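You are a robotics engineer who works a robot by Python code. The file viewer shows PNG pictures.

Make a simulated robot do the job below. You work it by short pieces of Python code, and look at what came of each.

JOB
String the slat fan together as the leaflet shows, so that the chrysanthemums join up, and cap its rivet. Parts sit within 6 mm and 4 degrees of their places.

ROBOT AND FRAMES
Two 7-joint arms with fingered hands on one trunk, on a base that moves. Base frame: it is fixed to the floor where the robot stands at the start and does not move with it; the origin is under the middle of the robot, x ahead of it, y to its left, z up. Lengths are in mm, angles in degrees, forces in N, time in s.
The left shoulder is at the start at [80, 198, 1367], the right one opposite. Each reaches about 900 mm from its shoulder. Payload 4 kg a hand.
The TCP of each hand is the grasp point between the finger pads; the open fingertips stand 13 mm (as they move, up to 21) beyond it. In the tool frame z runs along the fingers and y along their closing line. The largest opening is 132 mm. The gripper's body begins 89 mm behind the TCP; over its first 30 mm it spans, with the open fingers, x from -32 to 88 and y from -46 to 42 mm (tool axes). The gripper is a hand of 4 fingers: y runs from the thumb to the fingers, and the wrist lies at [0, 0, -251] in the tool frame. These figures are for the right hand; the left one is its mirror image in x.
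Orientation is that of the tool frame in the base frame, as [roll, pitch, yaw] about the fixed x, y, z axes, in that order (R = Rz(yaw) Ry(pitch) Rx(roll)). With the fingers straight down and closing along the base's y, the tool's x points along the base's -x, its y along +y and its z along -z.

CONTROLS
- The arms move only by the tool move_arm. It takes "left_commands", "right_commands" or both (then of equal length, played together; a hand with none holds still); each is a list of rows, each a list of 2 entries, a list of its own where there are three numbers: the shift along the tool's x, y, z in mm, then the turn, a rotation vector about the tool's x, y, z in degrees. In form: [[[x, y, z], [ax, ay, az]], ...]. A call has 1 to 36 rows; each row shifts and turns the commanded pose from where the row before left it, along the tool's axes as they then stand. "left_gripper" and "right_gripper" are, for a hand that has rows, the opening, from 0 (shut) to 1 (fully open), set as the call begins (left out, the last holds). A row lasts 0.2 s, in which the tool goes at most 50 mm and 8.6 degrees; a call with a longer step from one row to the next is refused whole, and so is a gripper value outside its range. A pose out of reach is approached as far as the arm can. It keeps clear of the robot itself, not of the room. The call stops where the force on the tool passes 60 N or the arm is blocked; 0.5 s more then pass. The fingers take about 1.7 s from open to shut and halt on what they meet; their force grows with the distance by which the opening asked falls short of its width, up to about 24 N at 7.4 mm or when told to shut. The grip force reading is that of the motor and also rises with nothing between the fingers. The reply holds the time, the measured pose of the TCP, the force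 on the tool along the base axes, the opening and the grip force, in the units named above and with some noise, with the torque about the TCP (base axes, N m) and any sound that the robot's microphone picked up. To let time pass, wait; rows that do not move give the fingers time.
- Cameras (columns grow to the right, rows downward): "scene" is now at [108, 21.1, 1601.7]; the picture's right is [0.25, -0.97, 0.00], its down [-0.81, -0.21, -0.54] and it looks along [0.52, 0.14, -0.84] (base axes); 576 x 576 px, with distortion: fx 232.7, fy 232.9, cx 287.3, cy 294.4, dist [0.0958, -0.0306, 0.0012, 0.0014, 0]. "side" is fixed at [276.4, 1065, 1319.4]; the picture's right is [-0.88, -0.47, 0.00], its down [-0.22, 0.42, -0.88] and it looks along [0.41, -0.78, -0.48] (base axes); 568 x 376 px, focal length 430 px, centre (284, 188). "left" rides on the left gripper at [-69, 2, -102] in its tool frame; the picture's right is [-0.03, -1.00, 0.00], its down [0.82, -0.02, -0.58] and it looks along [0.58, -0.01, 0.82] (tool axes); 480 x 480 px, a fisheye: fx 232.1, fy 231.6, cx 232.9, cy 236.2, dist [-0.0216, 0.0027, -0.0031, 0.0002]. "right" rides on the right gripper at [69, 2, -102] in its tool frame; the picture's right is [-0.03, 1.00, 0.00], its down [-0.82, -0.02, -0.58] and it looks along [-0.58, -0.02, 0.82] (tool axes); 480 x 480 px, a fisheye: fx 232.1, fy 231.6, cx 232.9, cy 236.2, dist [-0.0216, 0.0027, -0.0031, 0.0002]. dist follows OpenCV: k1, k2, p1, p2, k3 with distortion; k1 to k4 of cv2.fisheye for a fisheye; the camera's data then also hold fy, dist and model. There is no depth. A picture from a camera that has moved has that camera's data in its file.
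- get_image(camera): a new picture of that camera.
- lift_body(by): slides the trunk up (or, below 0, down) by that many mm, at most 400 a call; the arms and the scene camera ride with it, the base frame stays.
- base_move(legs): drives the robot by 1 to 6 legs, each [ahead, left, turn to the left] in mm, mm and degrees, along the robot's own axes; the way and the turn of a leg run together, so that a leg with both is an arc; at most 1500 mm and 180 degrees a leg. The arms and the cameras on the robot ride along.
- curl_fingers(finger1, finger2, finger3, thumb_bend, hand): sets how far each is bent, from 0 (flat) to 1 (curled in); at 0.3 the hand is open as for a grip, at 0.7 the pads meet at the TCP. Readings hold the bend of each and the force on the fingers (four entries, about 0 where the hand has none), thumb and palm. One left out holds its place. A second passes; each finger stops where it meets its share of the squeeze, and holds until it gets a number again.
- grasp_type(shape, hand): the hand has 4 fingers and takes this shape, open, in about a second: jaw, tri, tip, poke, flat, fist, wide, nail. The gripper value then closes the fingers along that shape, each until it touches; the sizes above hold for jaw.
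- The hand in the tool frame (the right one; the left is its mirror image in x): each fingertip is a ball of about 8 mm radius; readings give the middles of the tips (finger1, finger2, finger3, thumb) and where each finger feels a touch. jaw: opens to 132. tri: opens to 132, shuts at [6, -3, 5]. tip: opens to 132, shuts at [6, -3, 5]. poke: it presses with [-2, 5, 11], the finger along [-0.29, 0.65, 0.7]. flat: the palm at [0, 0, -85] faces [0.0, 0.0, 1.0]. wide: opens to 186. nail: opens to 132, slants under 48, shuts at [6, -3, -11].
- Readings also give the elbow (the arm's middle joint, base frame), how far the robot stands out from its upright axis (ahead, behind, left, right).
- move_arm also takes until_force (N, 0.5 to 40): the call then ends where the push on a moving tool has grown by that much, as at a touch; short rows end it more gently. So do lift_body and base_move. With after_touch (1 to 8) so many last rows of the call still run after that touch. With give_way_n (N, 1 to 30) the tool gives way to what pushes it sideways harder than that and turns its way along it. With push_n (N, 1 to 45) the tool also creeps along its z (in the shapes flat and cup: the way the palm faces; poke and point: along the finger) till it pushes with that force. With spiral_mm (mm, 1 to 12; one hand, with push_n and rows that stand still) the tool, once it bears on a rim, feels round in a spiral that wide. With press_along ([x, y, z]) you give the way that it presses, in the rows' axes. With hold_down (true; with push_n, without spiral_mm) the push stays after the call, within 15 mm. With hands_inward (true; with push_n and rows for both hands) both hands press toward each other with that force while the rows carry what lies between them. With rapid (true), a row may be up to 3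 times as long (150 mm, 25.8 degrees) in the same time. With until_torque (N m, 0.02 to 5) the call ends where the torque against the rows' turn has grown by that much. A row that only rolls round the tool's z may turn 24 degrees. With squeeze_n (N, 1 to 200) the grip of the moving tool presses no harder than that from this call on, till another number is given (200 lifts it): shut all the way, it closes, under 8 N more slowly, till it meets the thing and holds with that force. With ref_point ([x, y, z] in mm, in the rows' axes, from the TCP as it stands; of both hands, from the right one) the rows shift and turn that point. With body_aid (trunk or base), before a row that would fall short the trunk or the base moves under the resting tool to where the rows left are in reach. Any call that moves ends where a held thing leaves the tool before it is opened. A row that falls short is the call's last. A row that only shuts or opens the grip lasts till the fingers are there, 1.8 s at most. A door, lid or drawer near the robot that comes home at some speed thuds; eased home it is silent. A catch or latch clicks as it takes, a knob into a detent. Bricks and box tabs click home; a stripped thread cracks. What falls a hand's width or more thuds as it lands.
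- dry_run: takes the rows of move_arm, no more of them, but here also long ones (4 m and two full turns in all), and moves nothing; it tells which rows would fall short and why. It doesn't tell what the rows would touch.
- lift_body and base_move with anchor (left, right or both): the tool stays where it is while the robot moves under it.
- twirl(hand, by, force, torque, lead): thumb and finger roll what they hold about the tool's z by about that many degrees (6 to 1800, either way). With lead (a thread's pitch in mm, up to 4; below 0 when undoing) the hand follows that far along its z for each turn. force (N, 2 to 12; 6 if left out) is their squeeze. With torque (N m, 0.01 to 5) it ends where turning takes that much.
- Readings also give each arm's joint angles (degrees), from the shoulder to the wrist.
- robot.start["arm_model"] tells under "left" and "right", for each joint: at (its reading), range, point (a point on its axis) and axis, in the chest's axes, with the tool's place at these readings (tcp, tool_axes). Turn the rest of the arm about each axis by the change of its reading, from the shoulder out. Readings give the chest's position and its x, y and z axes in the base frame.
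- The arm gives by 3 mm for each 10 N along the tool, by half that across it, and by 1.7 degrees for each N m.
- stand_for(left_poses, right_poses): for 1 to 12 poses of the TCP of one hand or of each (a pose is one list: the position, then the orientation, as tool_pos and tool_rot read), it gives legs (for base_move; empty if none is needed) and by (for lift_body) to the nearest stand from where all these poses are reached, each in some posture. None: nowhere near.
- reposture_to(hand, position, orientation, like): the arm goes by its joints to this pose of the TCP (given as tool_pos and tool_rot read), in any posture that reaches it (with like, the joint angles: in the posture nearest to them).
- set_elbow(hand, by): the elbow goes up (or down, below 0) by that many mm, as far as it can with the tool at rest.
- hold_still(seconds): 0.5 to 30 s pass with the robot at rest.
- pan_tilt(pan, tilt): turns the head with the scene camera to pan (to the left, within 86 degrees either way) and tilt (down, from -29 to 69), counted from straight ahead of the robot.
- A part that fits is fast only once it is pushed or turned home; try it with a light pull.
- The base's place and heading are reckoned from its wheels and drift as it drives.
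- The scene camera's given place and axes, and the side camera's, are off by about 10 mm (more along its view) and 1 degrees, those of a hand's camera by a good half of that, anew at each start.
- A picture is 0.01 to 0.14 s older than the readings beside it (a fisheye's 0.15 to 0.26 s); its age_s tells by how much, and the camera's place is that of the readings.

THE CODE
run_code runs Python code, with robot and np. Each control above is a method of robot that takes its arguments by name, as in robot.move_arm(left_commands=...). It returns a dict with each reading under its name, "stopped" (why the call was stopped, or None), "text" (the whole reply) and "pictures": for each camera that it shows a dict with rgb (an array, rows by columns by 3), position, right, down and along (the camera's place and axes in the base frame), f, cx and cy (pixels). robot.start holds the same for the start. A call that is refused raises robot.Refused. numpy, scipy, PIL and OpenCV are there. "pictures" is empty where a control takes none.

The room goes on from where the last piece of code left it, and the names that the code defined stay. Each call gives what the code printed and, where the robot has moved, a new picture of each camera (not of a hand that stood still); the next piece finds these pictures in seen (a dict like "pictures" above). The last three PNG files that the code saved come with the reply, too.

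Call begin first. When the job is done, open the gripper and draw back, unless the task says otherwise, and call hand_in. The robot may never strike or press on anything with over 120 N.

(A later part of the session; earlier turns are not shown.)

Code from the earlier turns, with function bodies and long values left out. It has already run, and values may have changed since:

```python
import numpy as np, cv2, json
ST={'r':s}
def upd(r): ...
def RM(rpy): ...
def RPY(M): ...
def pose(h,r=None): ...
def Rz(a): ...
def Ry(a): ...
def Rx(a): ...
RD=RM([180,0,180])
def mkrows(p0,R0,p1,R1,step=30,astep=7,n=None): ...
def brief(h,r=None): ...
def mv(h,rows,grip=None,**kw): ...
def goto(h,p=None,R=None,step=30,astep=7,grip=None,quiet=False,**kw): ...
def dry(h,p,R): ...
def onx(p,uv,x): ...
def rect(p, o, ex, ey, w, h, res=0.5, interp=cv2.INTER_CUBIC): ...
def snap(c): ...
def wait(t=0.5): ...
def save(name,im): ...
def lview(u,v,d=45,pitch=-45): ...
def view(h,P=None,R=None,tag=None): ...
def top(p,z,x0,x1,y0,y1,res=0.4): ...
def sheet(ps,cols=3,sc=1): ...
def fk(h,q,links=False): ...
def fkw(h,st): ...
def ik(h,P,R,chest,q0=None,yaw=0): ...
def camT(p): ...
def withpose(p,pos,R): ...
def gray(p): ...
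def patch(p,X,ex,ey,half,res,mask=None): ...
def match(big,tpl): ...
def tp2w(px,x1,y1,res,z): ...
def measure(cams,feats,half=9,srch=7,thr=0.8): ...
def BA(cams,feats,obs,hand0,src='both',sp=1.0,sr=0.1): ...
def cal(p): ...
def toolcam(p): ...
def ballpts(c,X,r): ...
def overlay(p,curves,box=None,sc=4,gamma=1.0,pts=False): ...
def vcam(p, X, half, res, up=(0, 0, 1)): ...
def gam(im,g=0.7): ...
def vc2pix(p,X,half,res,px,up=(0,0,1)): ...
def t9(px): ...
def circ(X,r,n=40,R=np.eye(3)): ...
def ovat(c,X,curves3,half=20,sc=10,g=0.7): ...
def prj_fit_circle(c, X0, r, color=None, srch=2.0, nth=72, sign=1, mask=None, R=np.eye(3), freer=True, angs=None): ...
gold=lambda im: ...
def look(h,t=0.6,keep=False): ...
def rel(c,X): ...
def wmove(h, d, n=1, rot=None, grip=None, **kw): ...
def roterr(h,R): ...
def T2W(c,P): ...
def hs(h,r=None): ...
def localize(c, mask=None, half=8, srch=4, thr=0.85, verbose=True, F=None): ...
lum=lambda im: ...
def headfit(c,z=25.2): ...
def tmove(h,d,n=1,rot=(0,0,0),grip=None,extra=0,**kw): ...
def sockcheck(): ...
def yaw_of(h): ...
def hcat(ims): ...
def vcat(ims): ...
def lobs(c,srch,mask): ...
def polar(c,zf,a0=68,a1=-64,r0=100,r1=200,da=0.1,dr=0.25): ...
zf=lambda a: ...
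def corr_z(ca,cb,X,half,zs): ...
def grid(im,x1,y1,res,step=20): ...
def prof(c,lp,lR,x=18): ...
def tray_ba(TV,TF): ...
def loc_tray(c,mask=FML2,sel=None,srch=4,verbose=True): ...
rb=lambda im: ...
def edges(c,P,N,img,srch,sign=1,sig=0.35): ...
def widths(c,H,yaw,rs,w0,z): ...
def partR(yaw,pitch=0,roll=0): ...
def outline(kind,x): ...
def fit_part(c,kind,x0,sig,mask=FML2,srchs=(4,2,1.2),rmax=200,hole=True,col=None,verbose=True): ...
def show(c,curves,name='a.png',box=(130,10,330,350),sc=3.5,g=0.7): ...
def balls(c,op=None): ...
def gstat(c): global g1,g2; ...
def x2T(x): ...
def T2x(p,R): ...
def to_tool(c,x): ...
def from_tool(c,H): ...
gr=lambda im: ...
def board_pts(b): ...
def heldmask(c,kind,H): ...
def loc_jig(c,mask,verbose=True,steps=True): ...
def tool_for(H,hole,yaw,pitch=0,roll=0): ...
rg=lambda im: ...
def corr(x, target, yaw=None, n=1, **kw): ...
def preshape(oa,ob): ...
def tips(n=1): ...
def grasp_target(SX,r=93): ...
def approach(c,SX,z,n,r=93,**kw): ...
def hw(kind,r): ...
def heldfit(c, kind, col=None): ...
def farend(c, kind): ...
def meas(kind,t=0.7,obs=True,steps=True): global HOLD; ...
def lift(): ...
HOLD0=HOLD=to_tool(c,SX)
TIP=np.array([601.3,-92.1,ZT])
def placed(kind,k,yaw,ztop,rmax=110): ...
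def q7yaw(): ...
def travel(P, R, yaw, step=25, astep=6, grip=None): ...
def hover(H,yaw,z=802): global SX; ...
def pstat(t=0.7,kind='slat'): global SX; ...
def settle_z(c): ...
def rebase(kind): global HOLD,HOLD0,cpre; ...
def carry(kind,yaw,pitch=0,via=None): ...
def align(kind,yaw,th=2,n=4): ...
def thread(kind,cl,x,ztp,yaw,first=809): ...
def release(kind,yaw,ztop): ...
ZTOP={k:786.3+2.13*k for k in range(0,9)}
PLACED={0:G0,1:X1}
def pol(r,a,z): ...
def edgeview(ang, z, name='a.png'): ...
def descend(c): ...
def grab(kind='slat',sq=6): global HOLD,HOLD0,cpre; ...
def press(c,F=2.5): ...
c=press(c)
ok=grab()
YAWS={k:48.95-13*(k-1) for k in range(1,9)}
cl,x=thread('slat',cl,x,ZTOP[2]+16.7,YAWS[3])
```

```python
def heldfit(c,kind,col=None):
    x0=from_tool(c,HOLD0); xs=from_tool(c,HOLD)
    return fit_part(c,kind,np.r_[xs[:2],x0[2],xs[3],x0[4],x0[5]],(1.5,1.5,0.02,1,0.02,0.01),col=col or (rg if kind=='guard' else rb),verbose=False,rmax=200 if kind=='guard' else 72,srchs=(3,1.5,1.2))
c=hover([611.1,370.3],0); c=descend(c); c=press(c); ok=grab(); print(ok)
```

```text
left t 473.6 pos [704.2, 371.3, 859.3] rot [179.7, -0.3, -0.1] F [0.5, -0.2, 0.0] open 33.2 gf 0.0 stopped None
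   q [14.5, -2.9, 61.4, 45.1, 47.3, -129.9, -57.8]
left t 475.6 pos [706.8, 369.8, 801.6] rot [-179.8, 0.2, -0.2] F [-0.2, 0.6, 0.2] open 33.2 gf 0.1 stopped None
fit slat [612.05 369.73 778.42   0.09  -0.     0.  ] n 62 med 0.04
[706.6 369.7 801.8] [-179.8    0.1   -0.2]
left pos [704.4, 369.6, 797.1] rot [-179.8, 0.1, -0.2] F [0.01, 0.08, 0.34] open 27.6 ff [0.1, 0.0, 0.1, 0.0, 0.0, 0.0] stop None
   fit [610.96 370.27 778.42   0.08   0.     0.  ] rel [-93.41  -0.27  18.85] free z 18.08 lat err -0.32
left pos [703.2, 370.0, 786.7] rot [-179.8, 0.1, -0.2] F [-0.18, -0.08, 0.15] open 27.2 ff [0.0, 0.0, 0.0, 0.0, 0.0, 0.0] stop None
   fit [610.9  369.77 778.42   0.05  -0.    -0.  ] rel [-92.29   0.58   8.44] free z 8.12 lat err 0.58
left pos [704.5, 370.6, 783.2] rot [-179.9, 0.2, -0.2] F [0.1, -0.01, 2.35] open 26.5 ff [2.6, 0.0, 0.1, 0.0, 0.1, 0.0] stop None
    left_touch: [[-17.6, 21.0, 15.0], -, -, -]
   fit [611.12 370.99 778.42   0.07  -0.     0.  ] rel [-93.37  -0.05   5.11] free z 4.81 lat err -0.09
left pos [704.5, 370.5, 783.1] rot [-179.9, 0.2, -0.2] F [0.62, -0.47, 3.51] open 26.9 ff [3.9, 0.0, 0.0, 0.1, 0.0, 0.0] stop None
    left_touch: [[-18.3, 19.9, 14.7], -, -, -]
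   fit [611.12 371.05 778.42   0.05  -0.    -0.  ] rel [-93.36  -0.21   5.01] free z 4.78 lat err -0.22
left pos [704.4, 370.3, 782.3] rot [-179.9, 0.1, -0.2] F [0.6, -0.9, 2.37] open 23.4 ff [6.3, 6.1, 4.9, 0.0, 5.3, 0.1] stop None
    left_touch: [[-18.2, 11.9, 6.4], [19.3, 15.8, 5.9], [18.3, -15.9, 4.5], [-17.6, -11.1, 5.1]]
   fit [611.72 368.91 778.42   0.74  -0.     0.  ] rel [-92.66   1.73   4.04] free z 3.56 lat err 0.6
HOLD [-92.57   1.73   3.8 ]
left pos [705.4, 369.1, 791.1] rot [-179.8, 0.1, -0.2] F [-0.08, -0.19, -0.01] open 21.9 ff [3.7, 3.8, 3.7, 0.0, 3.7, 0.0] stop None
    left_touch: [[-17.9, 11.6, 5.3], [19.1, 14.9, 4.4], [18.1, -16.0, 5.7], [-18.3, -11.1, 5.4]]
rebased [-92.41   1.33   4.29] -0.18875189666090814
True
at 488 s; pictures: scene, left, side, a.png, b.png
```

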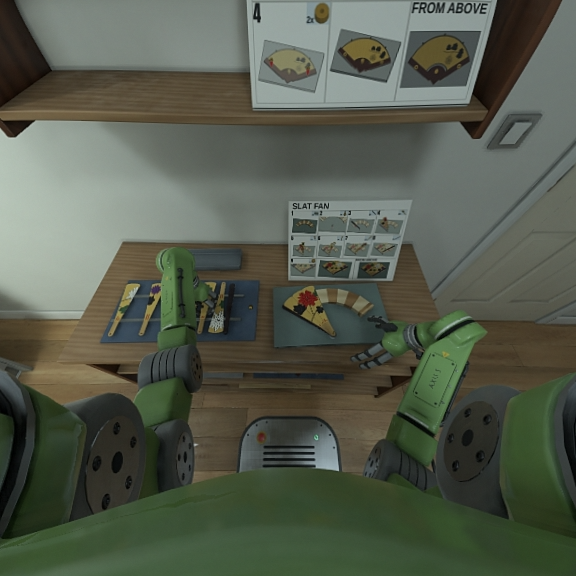

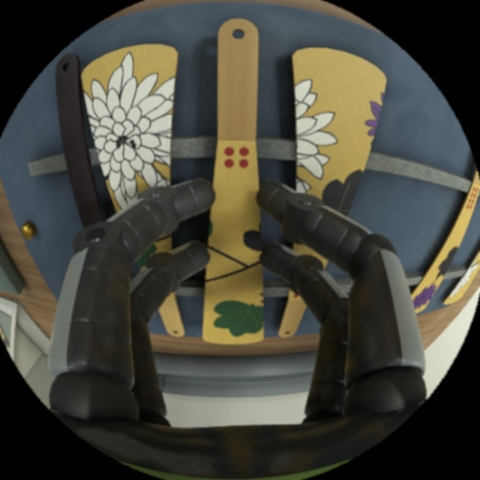

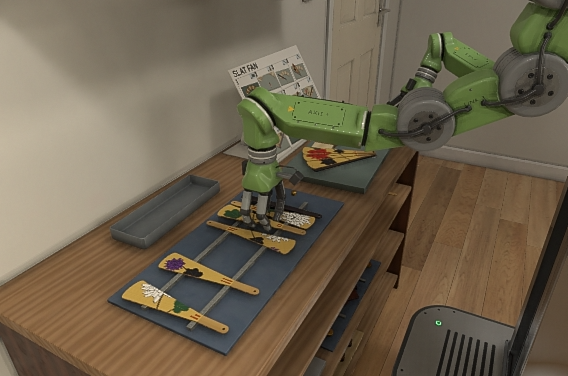

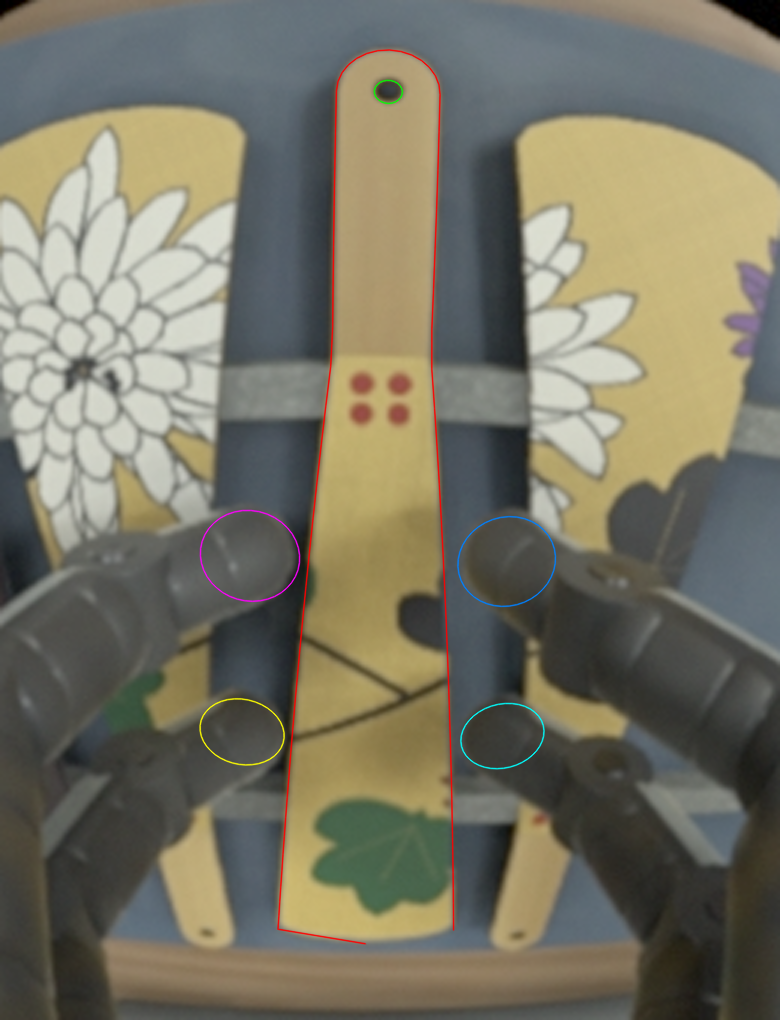

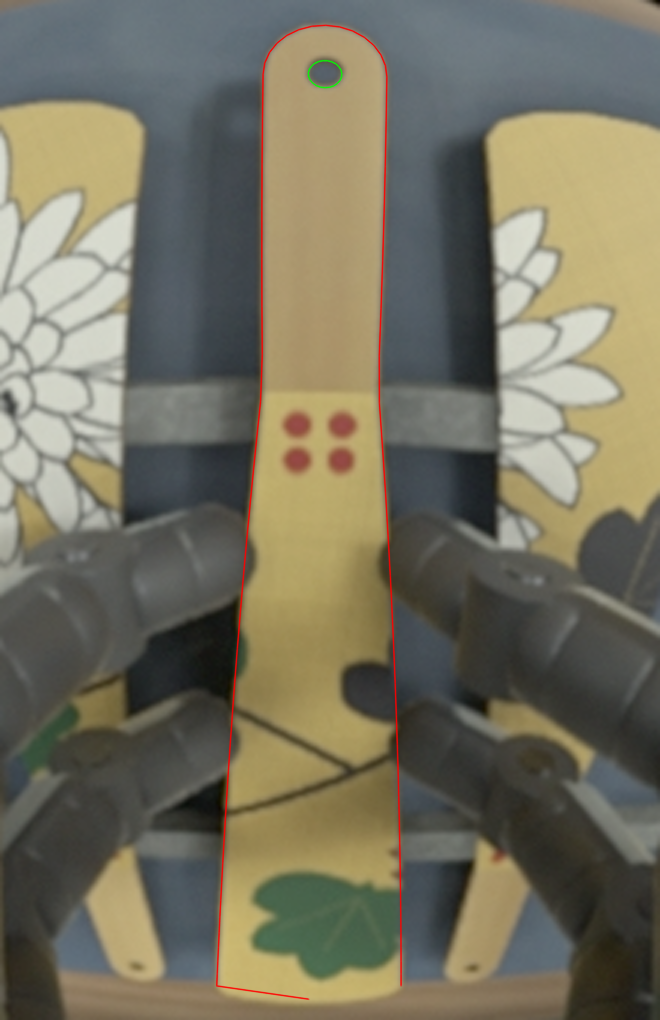

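```python
carry('slat',YAWS[4]); cl,x=align('slat',YAWS[4])
```

```text
left t 491.8 pos [689.5, 167.6, 865.0] rot [-179.8, 0.2, 10.1] F [0.2, 0.1, -0.9] open 21.9 gf 4.3 stopped None
   q [-11.7, -10.7, 73.1, 39.9, 45.9, -128.4, -22.4]
left t 494.4 pos [692.5, -75.3, 859.9] rot [179.8, -0.3, 9.1] F [-0.4, 0.7, -0.1] open 21.4 gf 4.1 stopped None
   q [-37.5, 22.6, 50.7, 21.1, 38.1, -115.1, -5.3]
left t 496.1 pos [693.0, -78.2, 833.8] rot [179.8, -0.1, 9.2] F [1.6, -0.4, 0.3] open 20.6 gf 3.8 stopped None
locjig feats 17 edges 55 d [-1.03  1.7  -1.01  0.04  0.01  0.03] med 0.12
  part [601.93 -92.67 828.54  10.23   0.01  -0.26] hole-tip [ 0.63 -0.57 14.04] hold [-91.57   1.66   4.3 ] tpz 833.0 far (array([-0.03,  0.55]), 0.92) F [-0.31, -0.11, 0.1] ff [3.8, 4.1, 3.9, 0.0, 4.0, 0.1] t 496.8
locjig feats 15 edges 46 d [-0.89 -0.26 -0.04  0.13 -0.    0.01] med 0.15
  part [601.27 -92.1  819.07  10.2    0.03  -0.08] hole-tip [-0.03 -0.    4.57] hold [-91.57   1.66   4.3 ] tpz 823.6 far (array([-0.03,  0.55]), 0.92) F [-0.22, 0.19, 0.03] ff [3.7, 4.0, 3.8, 0.0, 3.8, 0.0] t 498.7
at 499 s; pictures: scene, left, side, a.png
```

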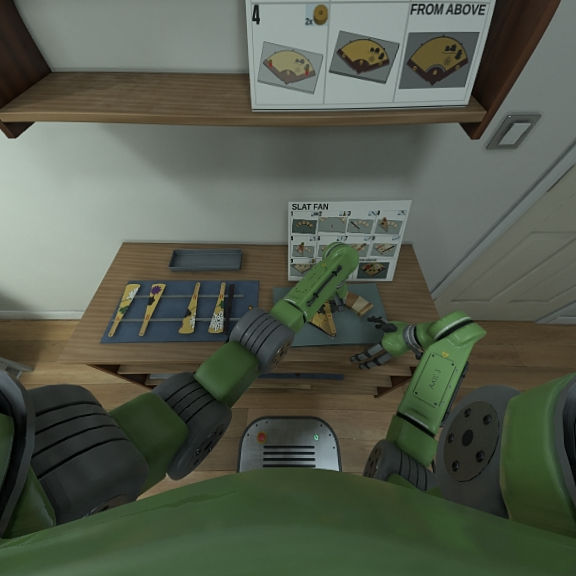

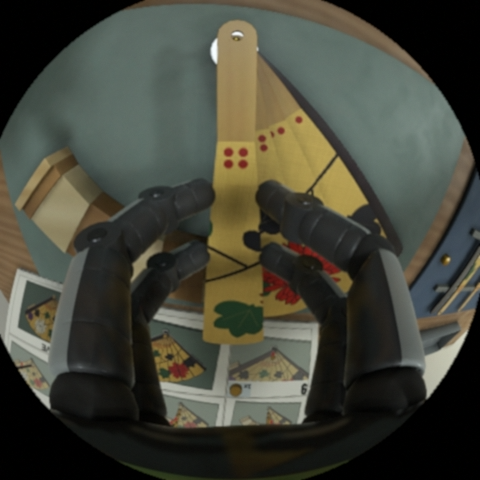

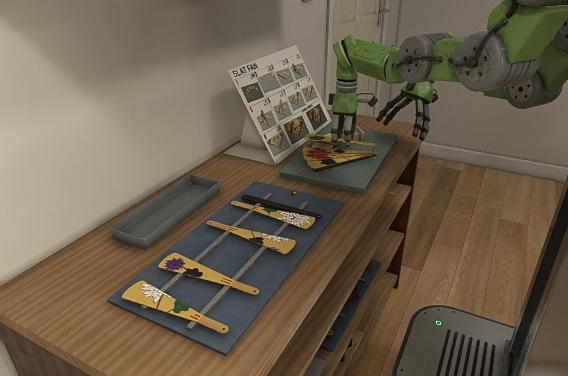

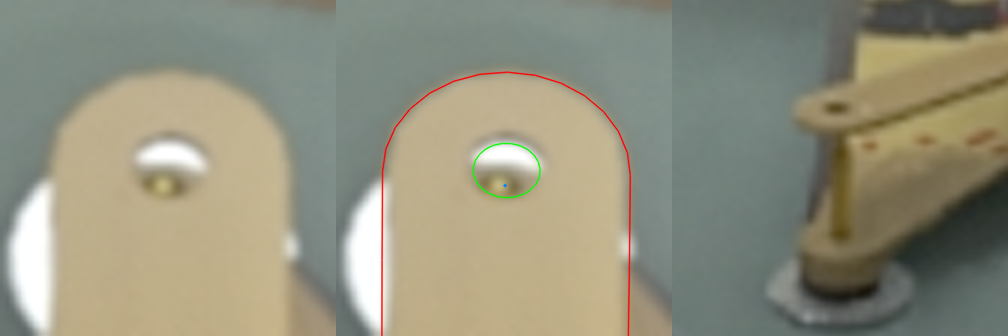

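```python
corr(x,TIP+[0,0,3.5],YAWS[4]-0.05,1); cl,x,im=meas('slat',0.9,steps=False)
cl,x=thread('slat',cl,x,ZTOP[3]+16.7,YAWS[4])
if np.linalg.norm((x[:3]-TIP)[:2])<1.0 and x[2]<808 and x[3]>YAWS[4]-0.35: PLACED[4]=release('slat',YAWS[4],ZTOP[4])
```

```text
locjig feats 14 edges 47 d [-0.14  0.79 -0.61  0.04 -0.15  0.06] med 0.17
  part [600.95 -90.86 817.91   9.63  -0.03   0.01] hole-tip [-0.35  1.24  3.41] hold [-91.58   1.65   4.29] tpz 822.3 far (array([-0.05,  0.56]), 0.92) F [0.17, 0.26, -0.03] ff [3.8, 3.5, 3.2, 0.1, 4.2, 0.0] t 500.1
locjig feats 12 edges 32 d [-1.06  0.77  0.15  0.02 -0.2   0.03] med 0.12
  part [601.13 -93.03 808.29   9.69   0.01  -0.01] hole-tip [-0.17 -0.93 -6.21] hold [-91.92   2.     4.29] tpz 812.7 far (array([ 0.43, -0.3 ]), 0.94) F [-0.18, 0.11, 0.0] ff [3.8, 3.5, 3.2, 0.1, 4.1, 0.0] t 502.5
locjig feats 10 edges 25 d [-0.48  0.74 -1.4   0.01 -0.09  0.04] med 0.13
  part [602.35 -91.77 805.32   9.62  -0.1   -0.01] hole-tip [ 1.05  0.33 -9.18] hold [-91.89   2.     4.29] tpz 809.6 far (array([ 0.46, -0.32]), 0.94) F [-0.13, -0.01, -0.16] ff [3.8, 3.5, 3.2, 0.1, 4.1, 0.0] t 503.9
locjig feats 10 edges 28 d [-0.78  0.41 -1.22 -0.01 -0.14  0.04] med 0.14
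  part [600.88 -91.04 804.22   9.16  -0.05  -0.03] hole-tip [ -0.42   1.06 -10.28] hold [-91.38   1.51   4.3 ] tpz 808.6 far (array([-1.1 ,  1.07]), 0.96) F [-0.25, -0.14, -0.06] ff [4.0, 3.5, 3.7, 0.1, 3.9, 0.0] t 505.2
locjig feats 12 edges 24 d [-1.34 -1.3   0.25  0.03 -0.2   0.01] med 0.14
  part [601.26 -92.01 805.19   9.16   0.01  -0.01] hole-tip [-0.04  0.09 -9.31] hold [-91.8    1.24   4.3 ] tpz 809.7 far (array([-0.64,  0.17]), 0.95) F [0.03, -0.1, 0.02] ff [4.4, 3.2, 3.2, 0.1, 4.2, 0.0] t 506.4
at 506 s; pictures: scene, left, side, a.png
```

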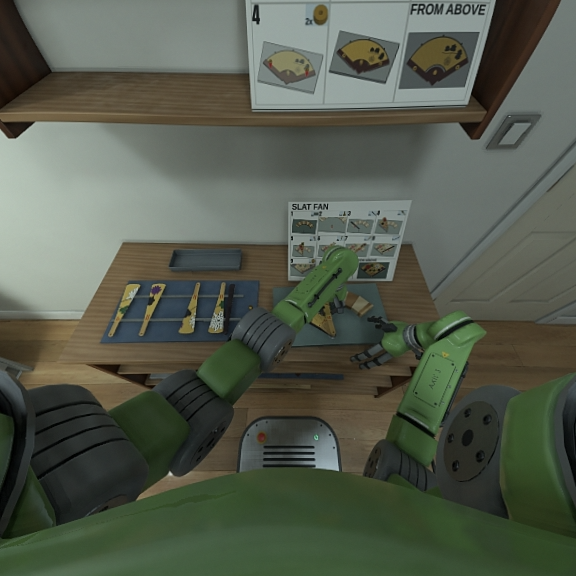

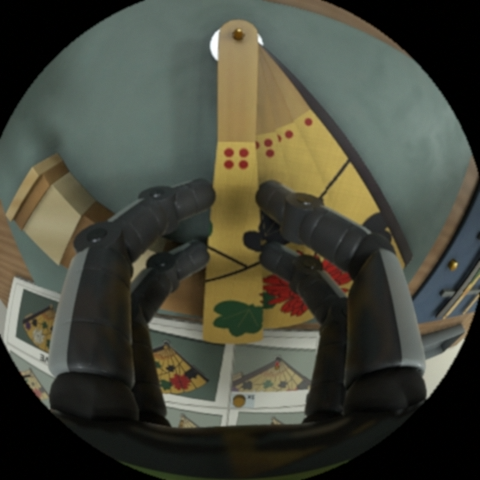

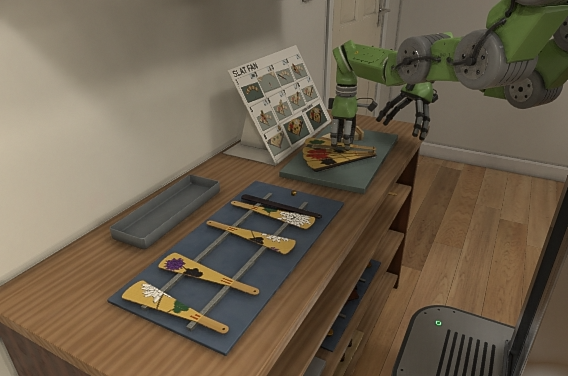

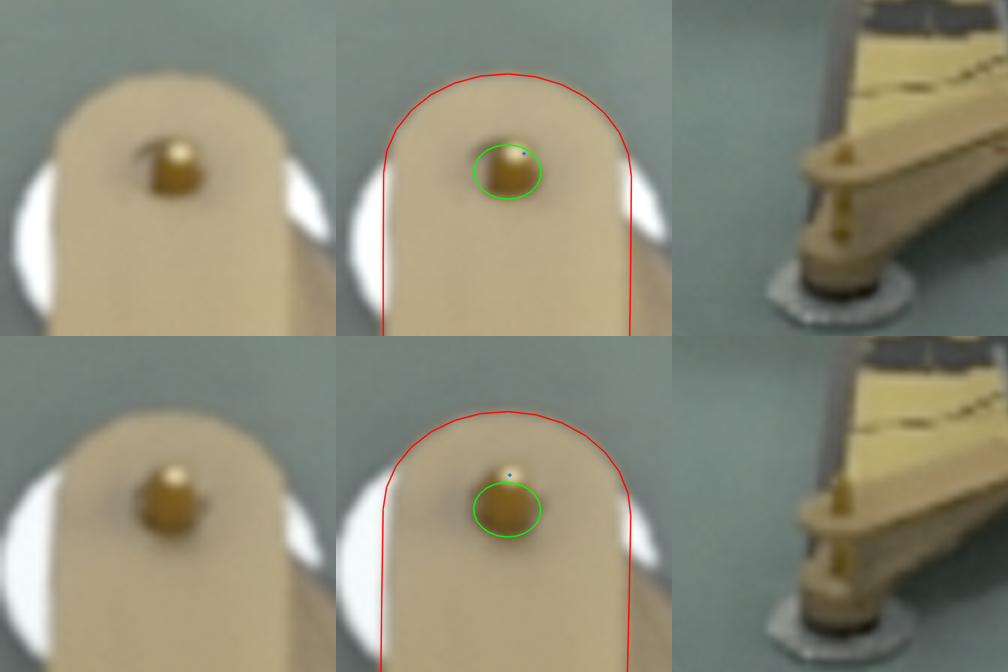

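```python
def trim(kind,cl,x,yaw,lo=-0.3,hi=0.45):
    im=None
    for i in range(5):
        e=(TIP-x[:3])[:2]; dy=x[3]-yaw
        if np.linalg.norm(e)<0.8 and lo<dy<hi: break
        corr(x,np.r_[x[:2]+0.75*e,x[2]],None if lo<dy<hi else yaw,2); cl,x,im=meas(kind,0.9,steps=False)
    if im is not None: save('a.png',im)
    return cl,x,np.linalg.norm((TIP-x[:3])[:2])<0.9 and lo<x[3]-yaw<hi+0.2
cl,x,ok=trim('slat',cl,x,YAWS[4])
if ok: PLACED[4]=release('slat',YAWS[4],ZTOP[4])
```

```text
locjig feats 10 edges 30 d [-1.67  0.07  0.28  0.1  -0.07  0.01] med 0.14
  part [600.42 -92.91 805.5    9.97  -0.1    0.08] hole-tip [-0.88 -0.81 -9.  ] hold [-91.8    1.15   4.3 ] tpz 809.8 far (array([-0.75,  0.15]), 0.96) F [-0.26, -0.11, 0.1] ff [4.3, 3.1, 3.2, 0.1, 4.3, 0.1] t 508.0
locjig feats 11 edges 20 d [-0.86  0.19 -0.21  0.05 -0.06 -0.  ] med 0.14
  part [601.29 -91.69 805.84   9.93  -0.12   0.04] hole-tip [-0.01  0.41 -8.66] hold [-91.84   1.16   4.3 ] tpz 810.1 far (array([-0.71,  0.1 ]), 0.96) F [-0.01, 0.11, -0.13] ff [4.3, 3.2, 3.2, 0.1, 4.3, 0.1] t 509.6
left pos [692.6, -75.9, 810.4] rot [-179.9, 0.1, 9.3] F [0.11, 0.13, 0.05] open 33.7 ff [0.1, 0.1, 0.0, 0.0, 0.1, 0.1] stop None
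locjig feats 21 edges 70 d [ 0.01  0.5   0.06  0.12 -0.07  0.12] med 0.15
fit slat [601.63 -92.38 794.82  10.12   0.    -0.  ] n 33 med 0.08
at 514 s; pictures: scene, left, side, a.png, b.png
```

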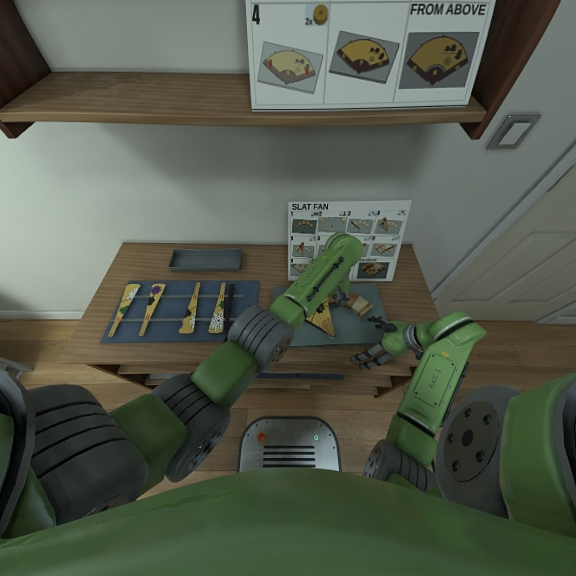

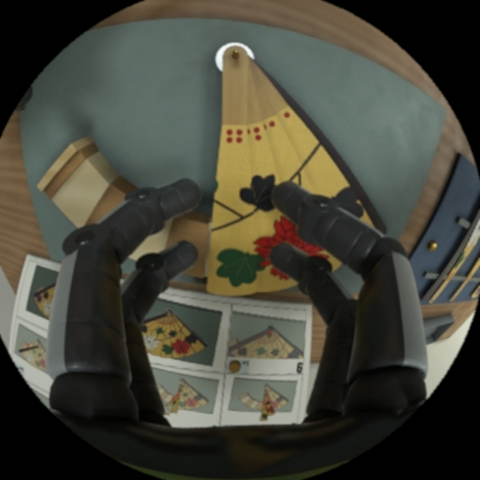

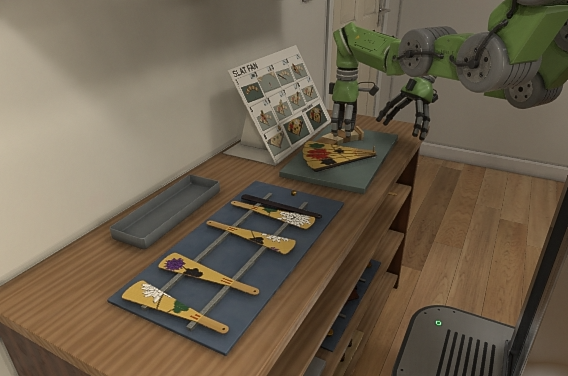

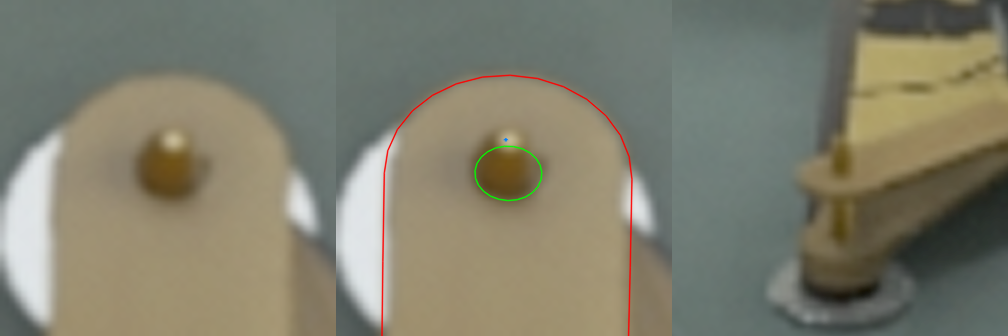

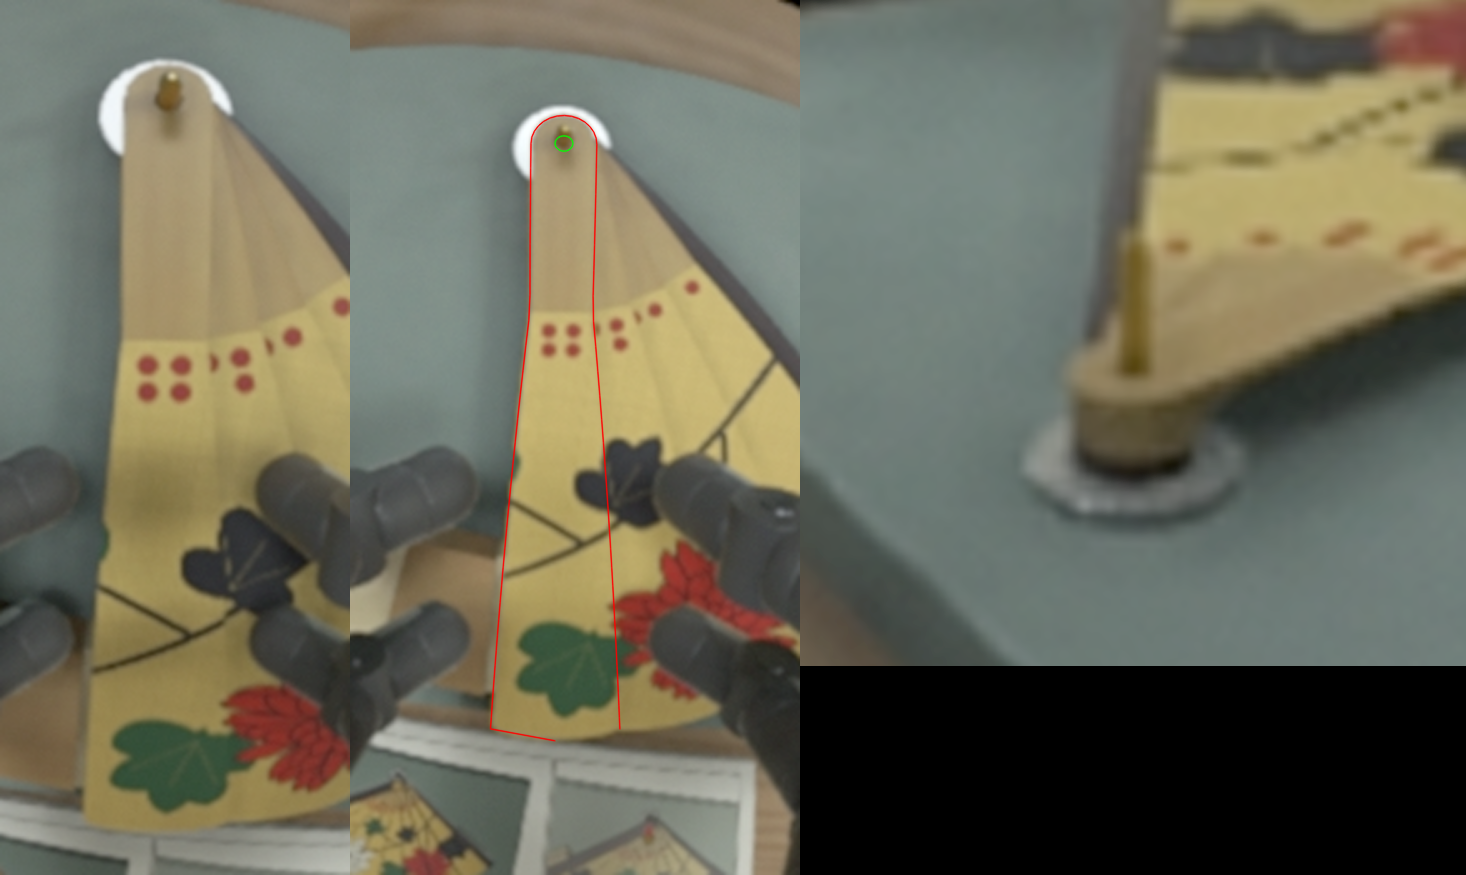

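```python
wmove('left',[0,0,875-pose('left')[0][2]],2)
ROBS=Rz(48)@Ry(-28)@RD; POBS=np.array([601,-93,850])-105*Rz(48)[:,0]
print(dry('right',POBS,ROBS)); goto('right',POBS,ROBS,step=10,astep=3,grip=0.5); print(ST['r']['right_joint angles'],ST['r']['right_elbow'])
c=hover([611.1,667],0)
```

```text
every row is in reach
right fingertips at the last pose, as now bent (base frame): [[467.0, -132.0, 838.0], [488.0, -108.0, 855.0], [598.0, -207.0, 855.0], [577.0, -231.0, 838.0]]
right t 516.6 pos [548.6, -182.1, 851.9] rot [179.8, 29.6, -122.1] F [-0.3, 0.4, 0.3] open 101.0 gf 0.0 stopped stopped in row 3 (right hand): the arm was blocked (arm near the robot's body); the commanded pose is now the measured one
[33.6, -41.6, 57.1, 94.5, 158.5, 138.5, -44.0] [231.4, -120.3, 1002.3]
left t 522.3 pos [702.6, 667.4, 862.5] rot [-180.0, -0.1, 0.2] F [0.2, -0.4, -0.4] open 34.5 gf 0.1 stopped None
   q [42.7, 48.9, 23.9, 16.4, 34.6, -108.0, -98.1]
left t 525.0 pos [704.2, 665.5, 799.7] rot [179.9, -0.1, 0.2] F [0.2, 0.6, 0.0] open 34.5 gf 0.0 stopped None
fit slat [610.94 666.53 778.42  -0.65  -0.     0.  ] n 62 med 0.04
[704.2 665.6 800.1] [179.9  -0.1   0.2]
at 527 s; pictures: scene, right, left, side, a.png
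```

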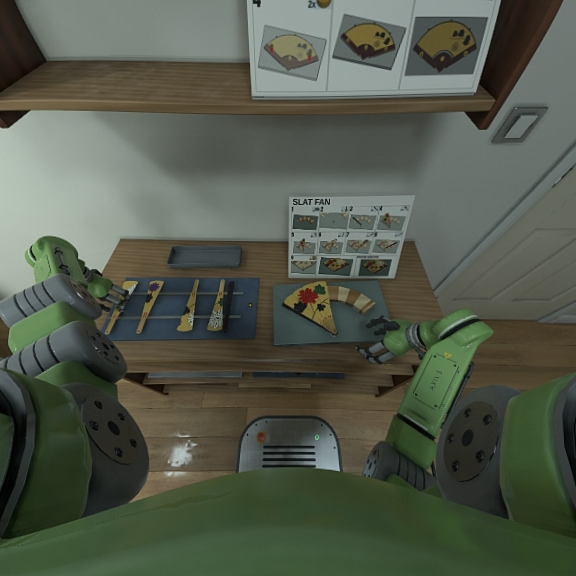

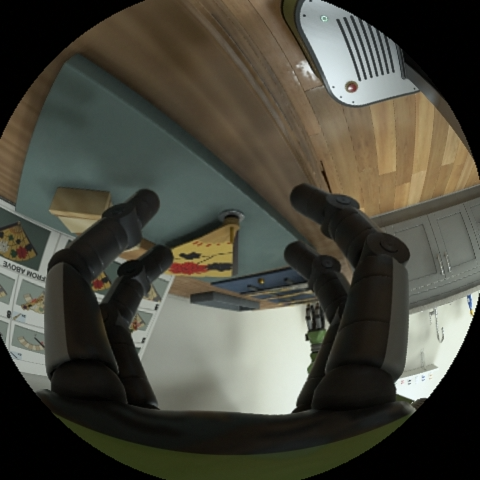

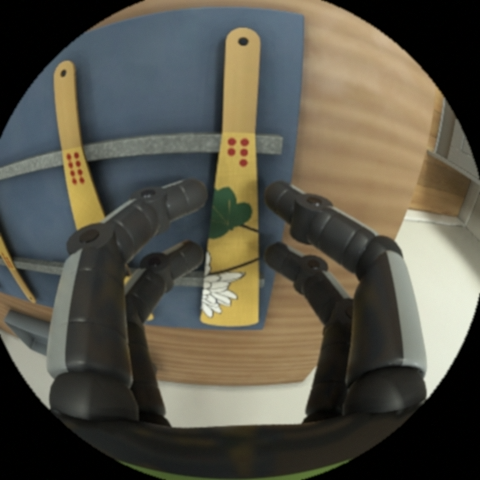

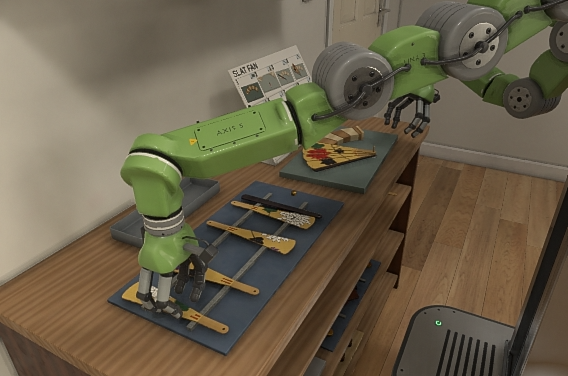

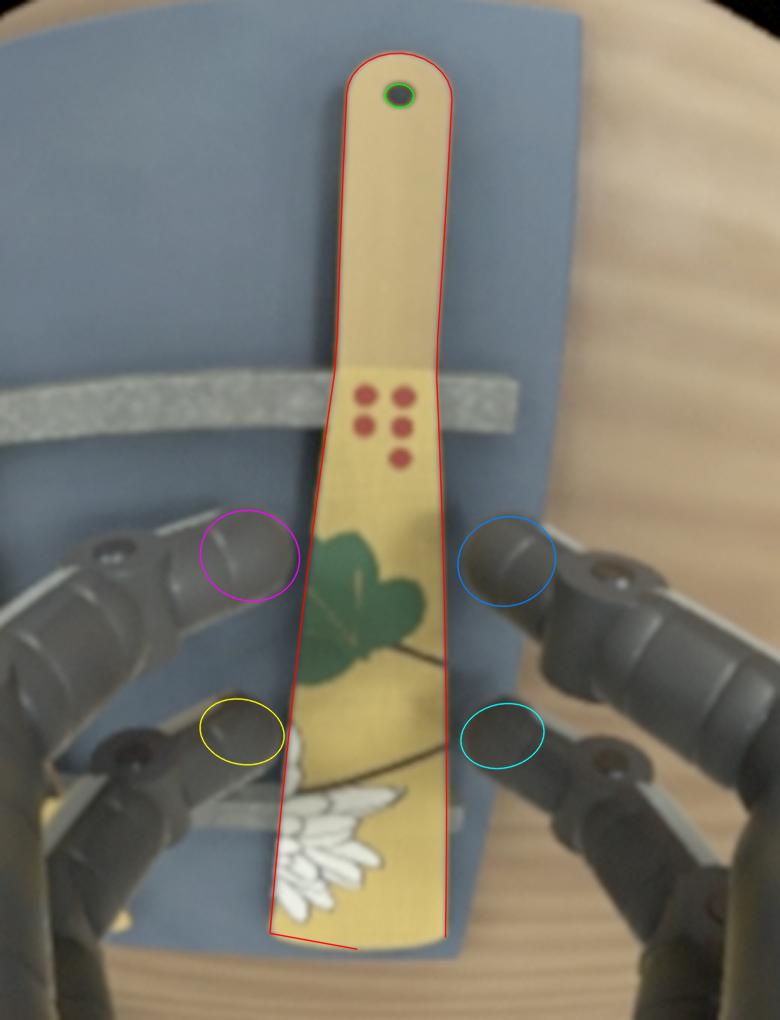

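```python
ROBS=Rz(66)@Ry(-27)@RD; POBS=np.array([601,-93,855])-128*Rz(66)[:,0]
print(dry('right',POBS,ROBS)); goto('right',POBS,ROBS,step=10,astep=3,grip=0.5); print(ST['r']['right_joint angles'],ST['r']['right_elbow'])
c=pstat(); c=descend(c); c=press(c); ok=grab(); print(ok)
```

```text
every row is in reach
right fingertips at the last pose, as now bent (base frame): [[505.0, -207.0, 842.0], [519.0, -177.0, 857.0], [594.0, -210.0, 857.0], [582.0, -240.0, 841.0]]
right t 528.3 pos [548.0, -210.0, 852.7] rot [-179.6, 27.1, -113.9] F [0.2, 0.1, 0.2] open 66.3 gf 0.0 stopped None
[36.7, -39.3, 64.0, 83.8, 150.4, 145.8, -60.7] [258.1, -135.0, 1014.8]
left pos [704.2, 665.6, 800.0] rot [179.9, -0.1, 0.2] F [0.07, -0.02, -0.29] open 27.4 ff [0.0, 0.0, 0.0, 0.0, 0.0, 0.1] stop None
   fit [610.96 666.55 778.42  -0.65  -0.    -0.  ] rel [-93.27  -1.31  21.42] free z 21.08 lat err 0.47
left pos [703.6, 666.8, 795.7] rot [-179.8, 0.2, -1.0] F [-0.25, 0.27, -0.05] open 27.4 ff [0.0, 0.0, 0.1, 0.0, 0.1, 0.0] stop None
   fit [610.52 667.84 778.42  -0.65  -0.     0.  ] rel [-93.02   0.64  17.61] free z 17.29 lat err 0.48
left pos [702.5, 664.3, 787.6] rot [-179.8, 0.2, -1.0] F [-0.09, -0.02, -0.42] open 27.4 ff [0.1, 0.1, 0.0, 0.0, 0.0, 0.1] stop None
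   fit [610.81 666.57 778.42  -0.68  -0.     0.  ] rel [-91.68  -0.64   9.51] free z 8.95 lat err -0.75
left pos [702.5, 664.3, 787.6] rot [-179.8, 0.2, -1.0] F [0.15, 0.09, -0.22] open 27.4 ff [0.0, 0.0, 0.1, 0.0, 0.0, 0.0] stop None
   fit [610.78 666.56 778.42  -0.68  -0.     0.  ] rel [-91.71  -0.63   9.51] free z 8.91 lat err -0.74
left pos [703.0, 664.7, 785.3] rot [-179.8, 0.2, -0.9] F [-0.17, -0.21, 0.01] open 27.4 ff [0.1, 0.1, 0.0, 0.1, 0.1, 0.1] stop None
   fit [611.61 666.95 778.42  -0.58  -0.    -0.  ] rel [-91.39  -0.79   7.2 ] free z 7.5 lat err -0.9
left pos [701.3, 664.0, 785.1] rot [-179.8, 0.2, -1.0] F [-0.04, -0.43, 0.2] open 27.4 ff [0.0, 0.1, 0.0, 0.1, 0.0, 0.1] stop None
   fit [610.34 666.64 778.42  -0.57  -0.    -0.  ] rel [-90.97  -1.03   7.  ] free z 6.96 lat err -1.33
left pos [700.7, 664.2, 784.6] rot [-179.5, 0.3, -0.9] F [-0.35, 0.15, 0.14] open 27.4 ff [0.0, 0.1, 0.1, 0.1, 0.1, 0.1] stop None
   fit [609.78 666.   778.42  -0.47  -0.     0.  ] rel [-90.9   -0.31   6.66] free z 5.82 lat err -0.61
left pos [701.9, 665.6, 782.1] rot [-179.4, 0.1, -0.9] F [0.33, -0.36, 1.54] open 25.9 ff [0.1, 1.4, 0.0, 0.0, 0.1, 0.1] stop None
    left_touch: [-, [19.2, 23.9, 13.7], -, -]
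   fit [611.41 667.35 778.42  -0.47  -0.    -0.  ] rel [-90.5   -0.29   3.84] free z 4.77 lat err -0.58
left pos [701.3, 663.8, 781.6] rot [-179.5, 0.0, -0.9] F [0.27, -0.94, 3.53] open 27.0 ff [0.0, 3.1, 0.0, 0.1, 0.1, 0.1] stop None
    left_touch: [-, [17.9, 22.4, 15.0], -, -]
   fit [611.16 665.66 778.42  -0.37  -0.    -0.  ] rel [-90.16  -0.42   3.19] free z 4.76 lat err -0.87
left pos [702.2, 663.3, 782.5] rot [-179.5, 0.1, -0.9] F [0.39, -0.43, 1.89] open 21.4 ff [5.3, 6.7, 5.0, 0.0, 5.1, 0.1] stop None
    left_touch: [[-18.0, 10.6, 6.4], [18.7, 15.3, 6.9], [19.0, -16.2, 5.4], [-18.4, -10.9, 5.6]]
   fit [612.27 663.69 778.42   0.03  -0.    -0.  ] rel [-89.92   1.06   4.23] free z 4.3 lat err -0.06
HOLD [-89.93   1.06   4.26]
left pos [702.6, 664.2, 792.2] rot [-179.4, 0.2, -0.8] F [-0.06, 0.28, -0.06] open 22.9 ff [3.4, 4.2, 4.1, 0.0, 3.5, 0.0] stop None
    left_touch: [[-17.3, 11.0, 4.5], [19.2, 14.0, 5.0], [19.6, -16.3, 5.5], [-17.7, -10.4, 5.0]]
rebased [-90.04   0.67   3.82] -0.6982239978543953
True
at 546 s; pictures: scene, right, left, side, b.png
```

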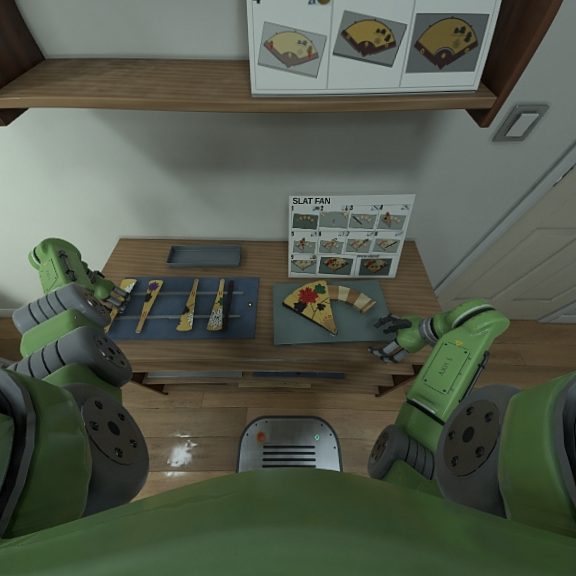

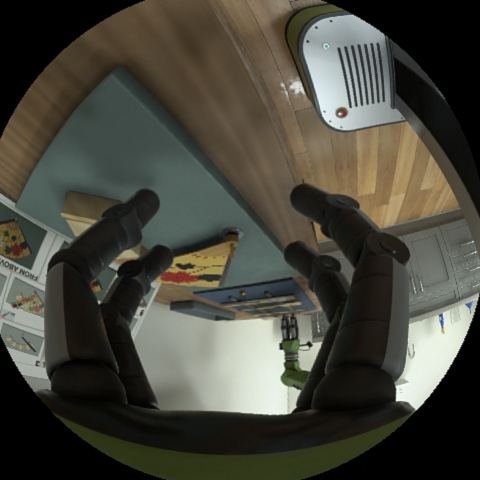

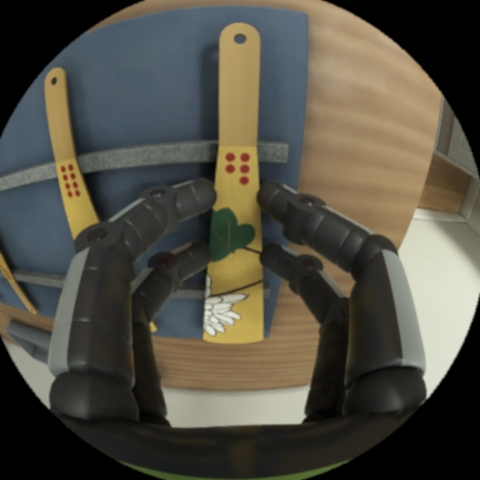

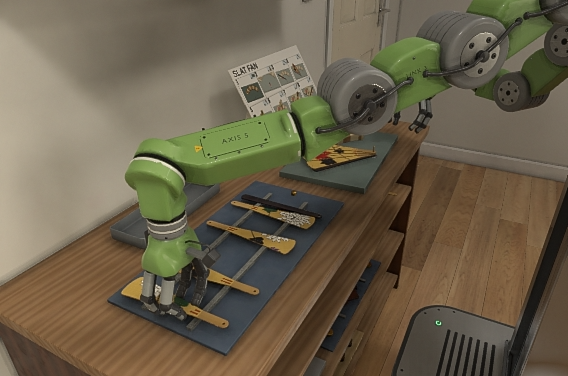

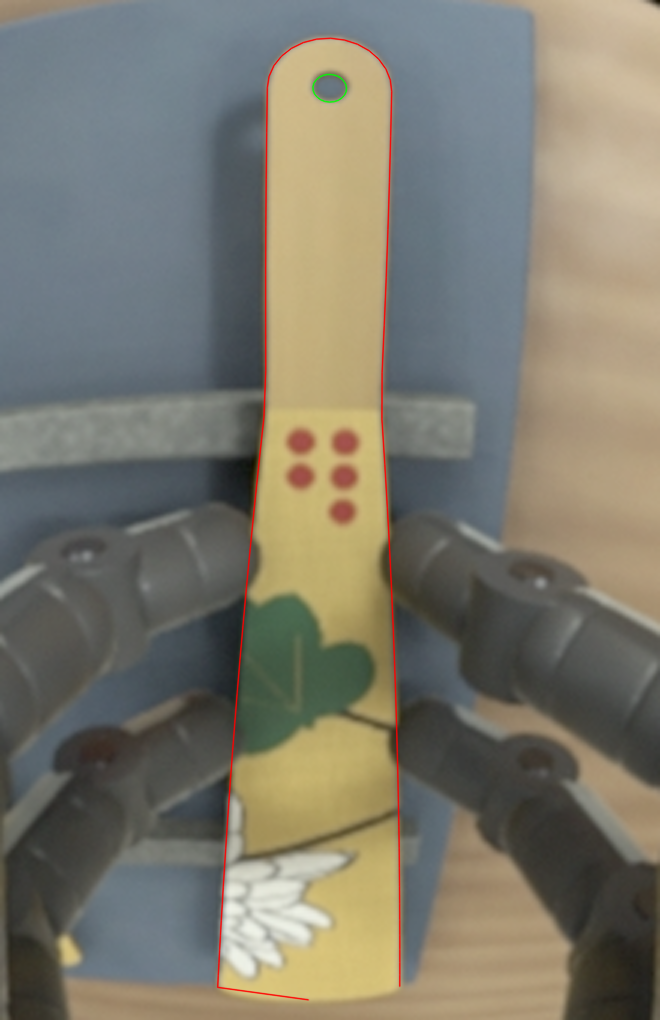

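```python
carry('slat',YAWS[5],3); cl,x=align('slat',YAWS[5])
```

```text
left t 552.7 pos [691.0, 169.9, 866.4] rot [-180.0, -0.4, -2.8] F [0.8, -0.9, 0.2] open 20.8 gf 3.9 stopped None
   q [-11.5, -9.3, 68.8, 47.3, 50.4, -135.1, -31.0]
left t 555.5 pos [688.6, -98.7, 866.1] rot [-179.6, -3.0, -3.6] F [-0.4, 0.8, -0.1] open 20.4 gf 4.0 stopped None
   q [-40.6, 24.2, 46.9, 25.8, 36.6, -116.2, -14.7]
left t 557.2 pos [691.9, -95.0, 835.3] rot [-179.3, -3.8, -4.1] F [0.1, 0.3, -0.5] open 20.7 gf 3.9 stopped None
locjig feats 14 edges 51 d [-0.79 -0.56  0.12  0.09 -0.03 -0.06] med 0.13
  part [602.69 -90.21 825.79  -3.21   3.32   0.15] hole-tip [ 1.39  1.89 11.29] hold [-88.95   1.02   3.89] tpz 835.6 far (array([0.04, 0.83]), 0.94) F [-0.08, -0.11, -0.1] ff [3.5, 3.8, 3.7, 0.0, 3.7, 0.0] t 557.9
locjig feats 13 edges 50 d [ 0.56 -0.39 -0.9   0.05 -0.04 -0.14] med 0.14
  part [601.14 -91.68 819.15  -3.33   3.34   0.11] hole-tip [-0.16  0.42  4.65] hold [-88.95   0.98   3.89] tpz 829.0 far (array([0.04, 0.83]), 0.95) F [-0.14, 0.28, -0.11] ff [3.6, 3.7, 3.6, 0.0, 3.7, 0.1] t 559.9
at 560 s; pictures: scene, left, side, a.png
```

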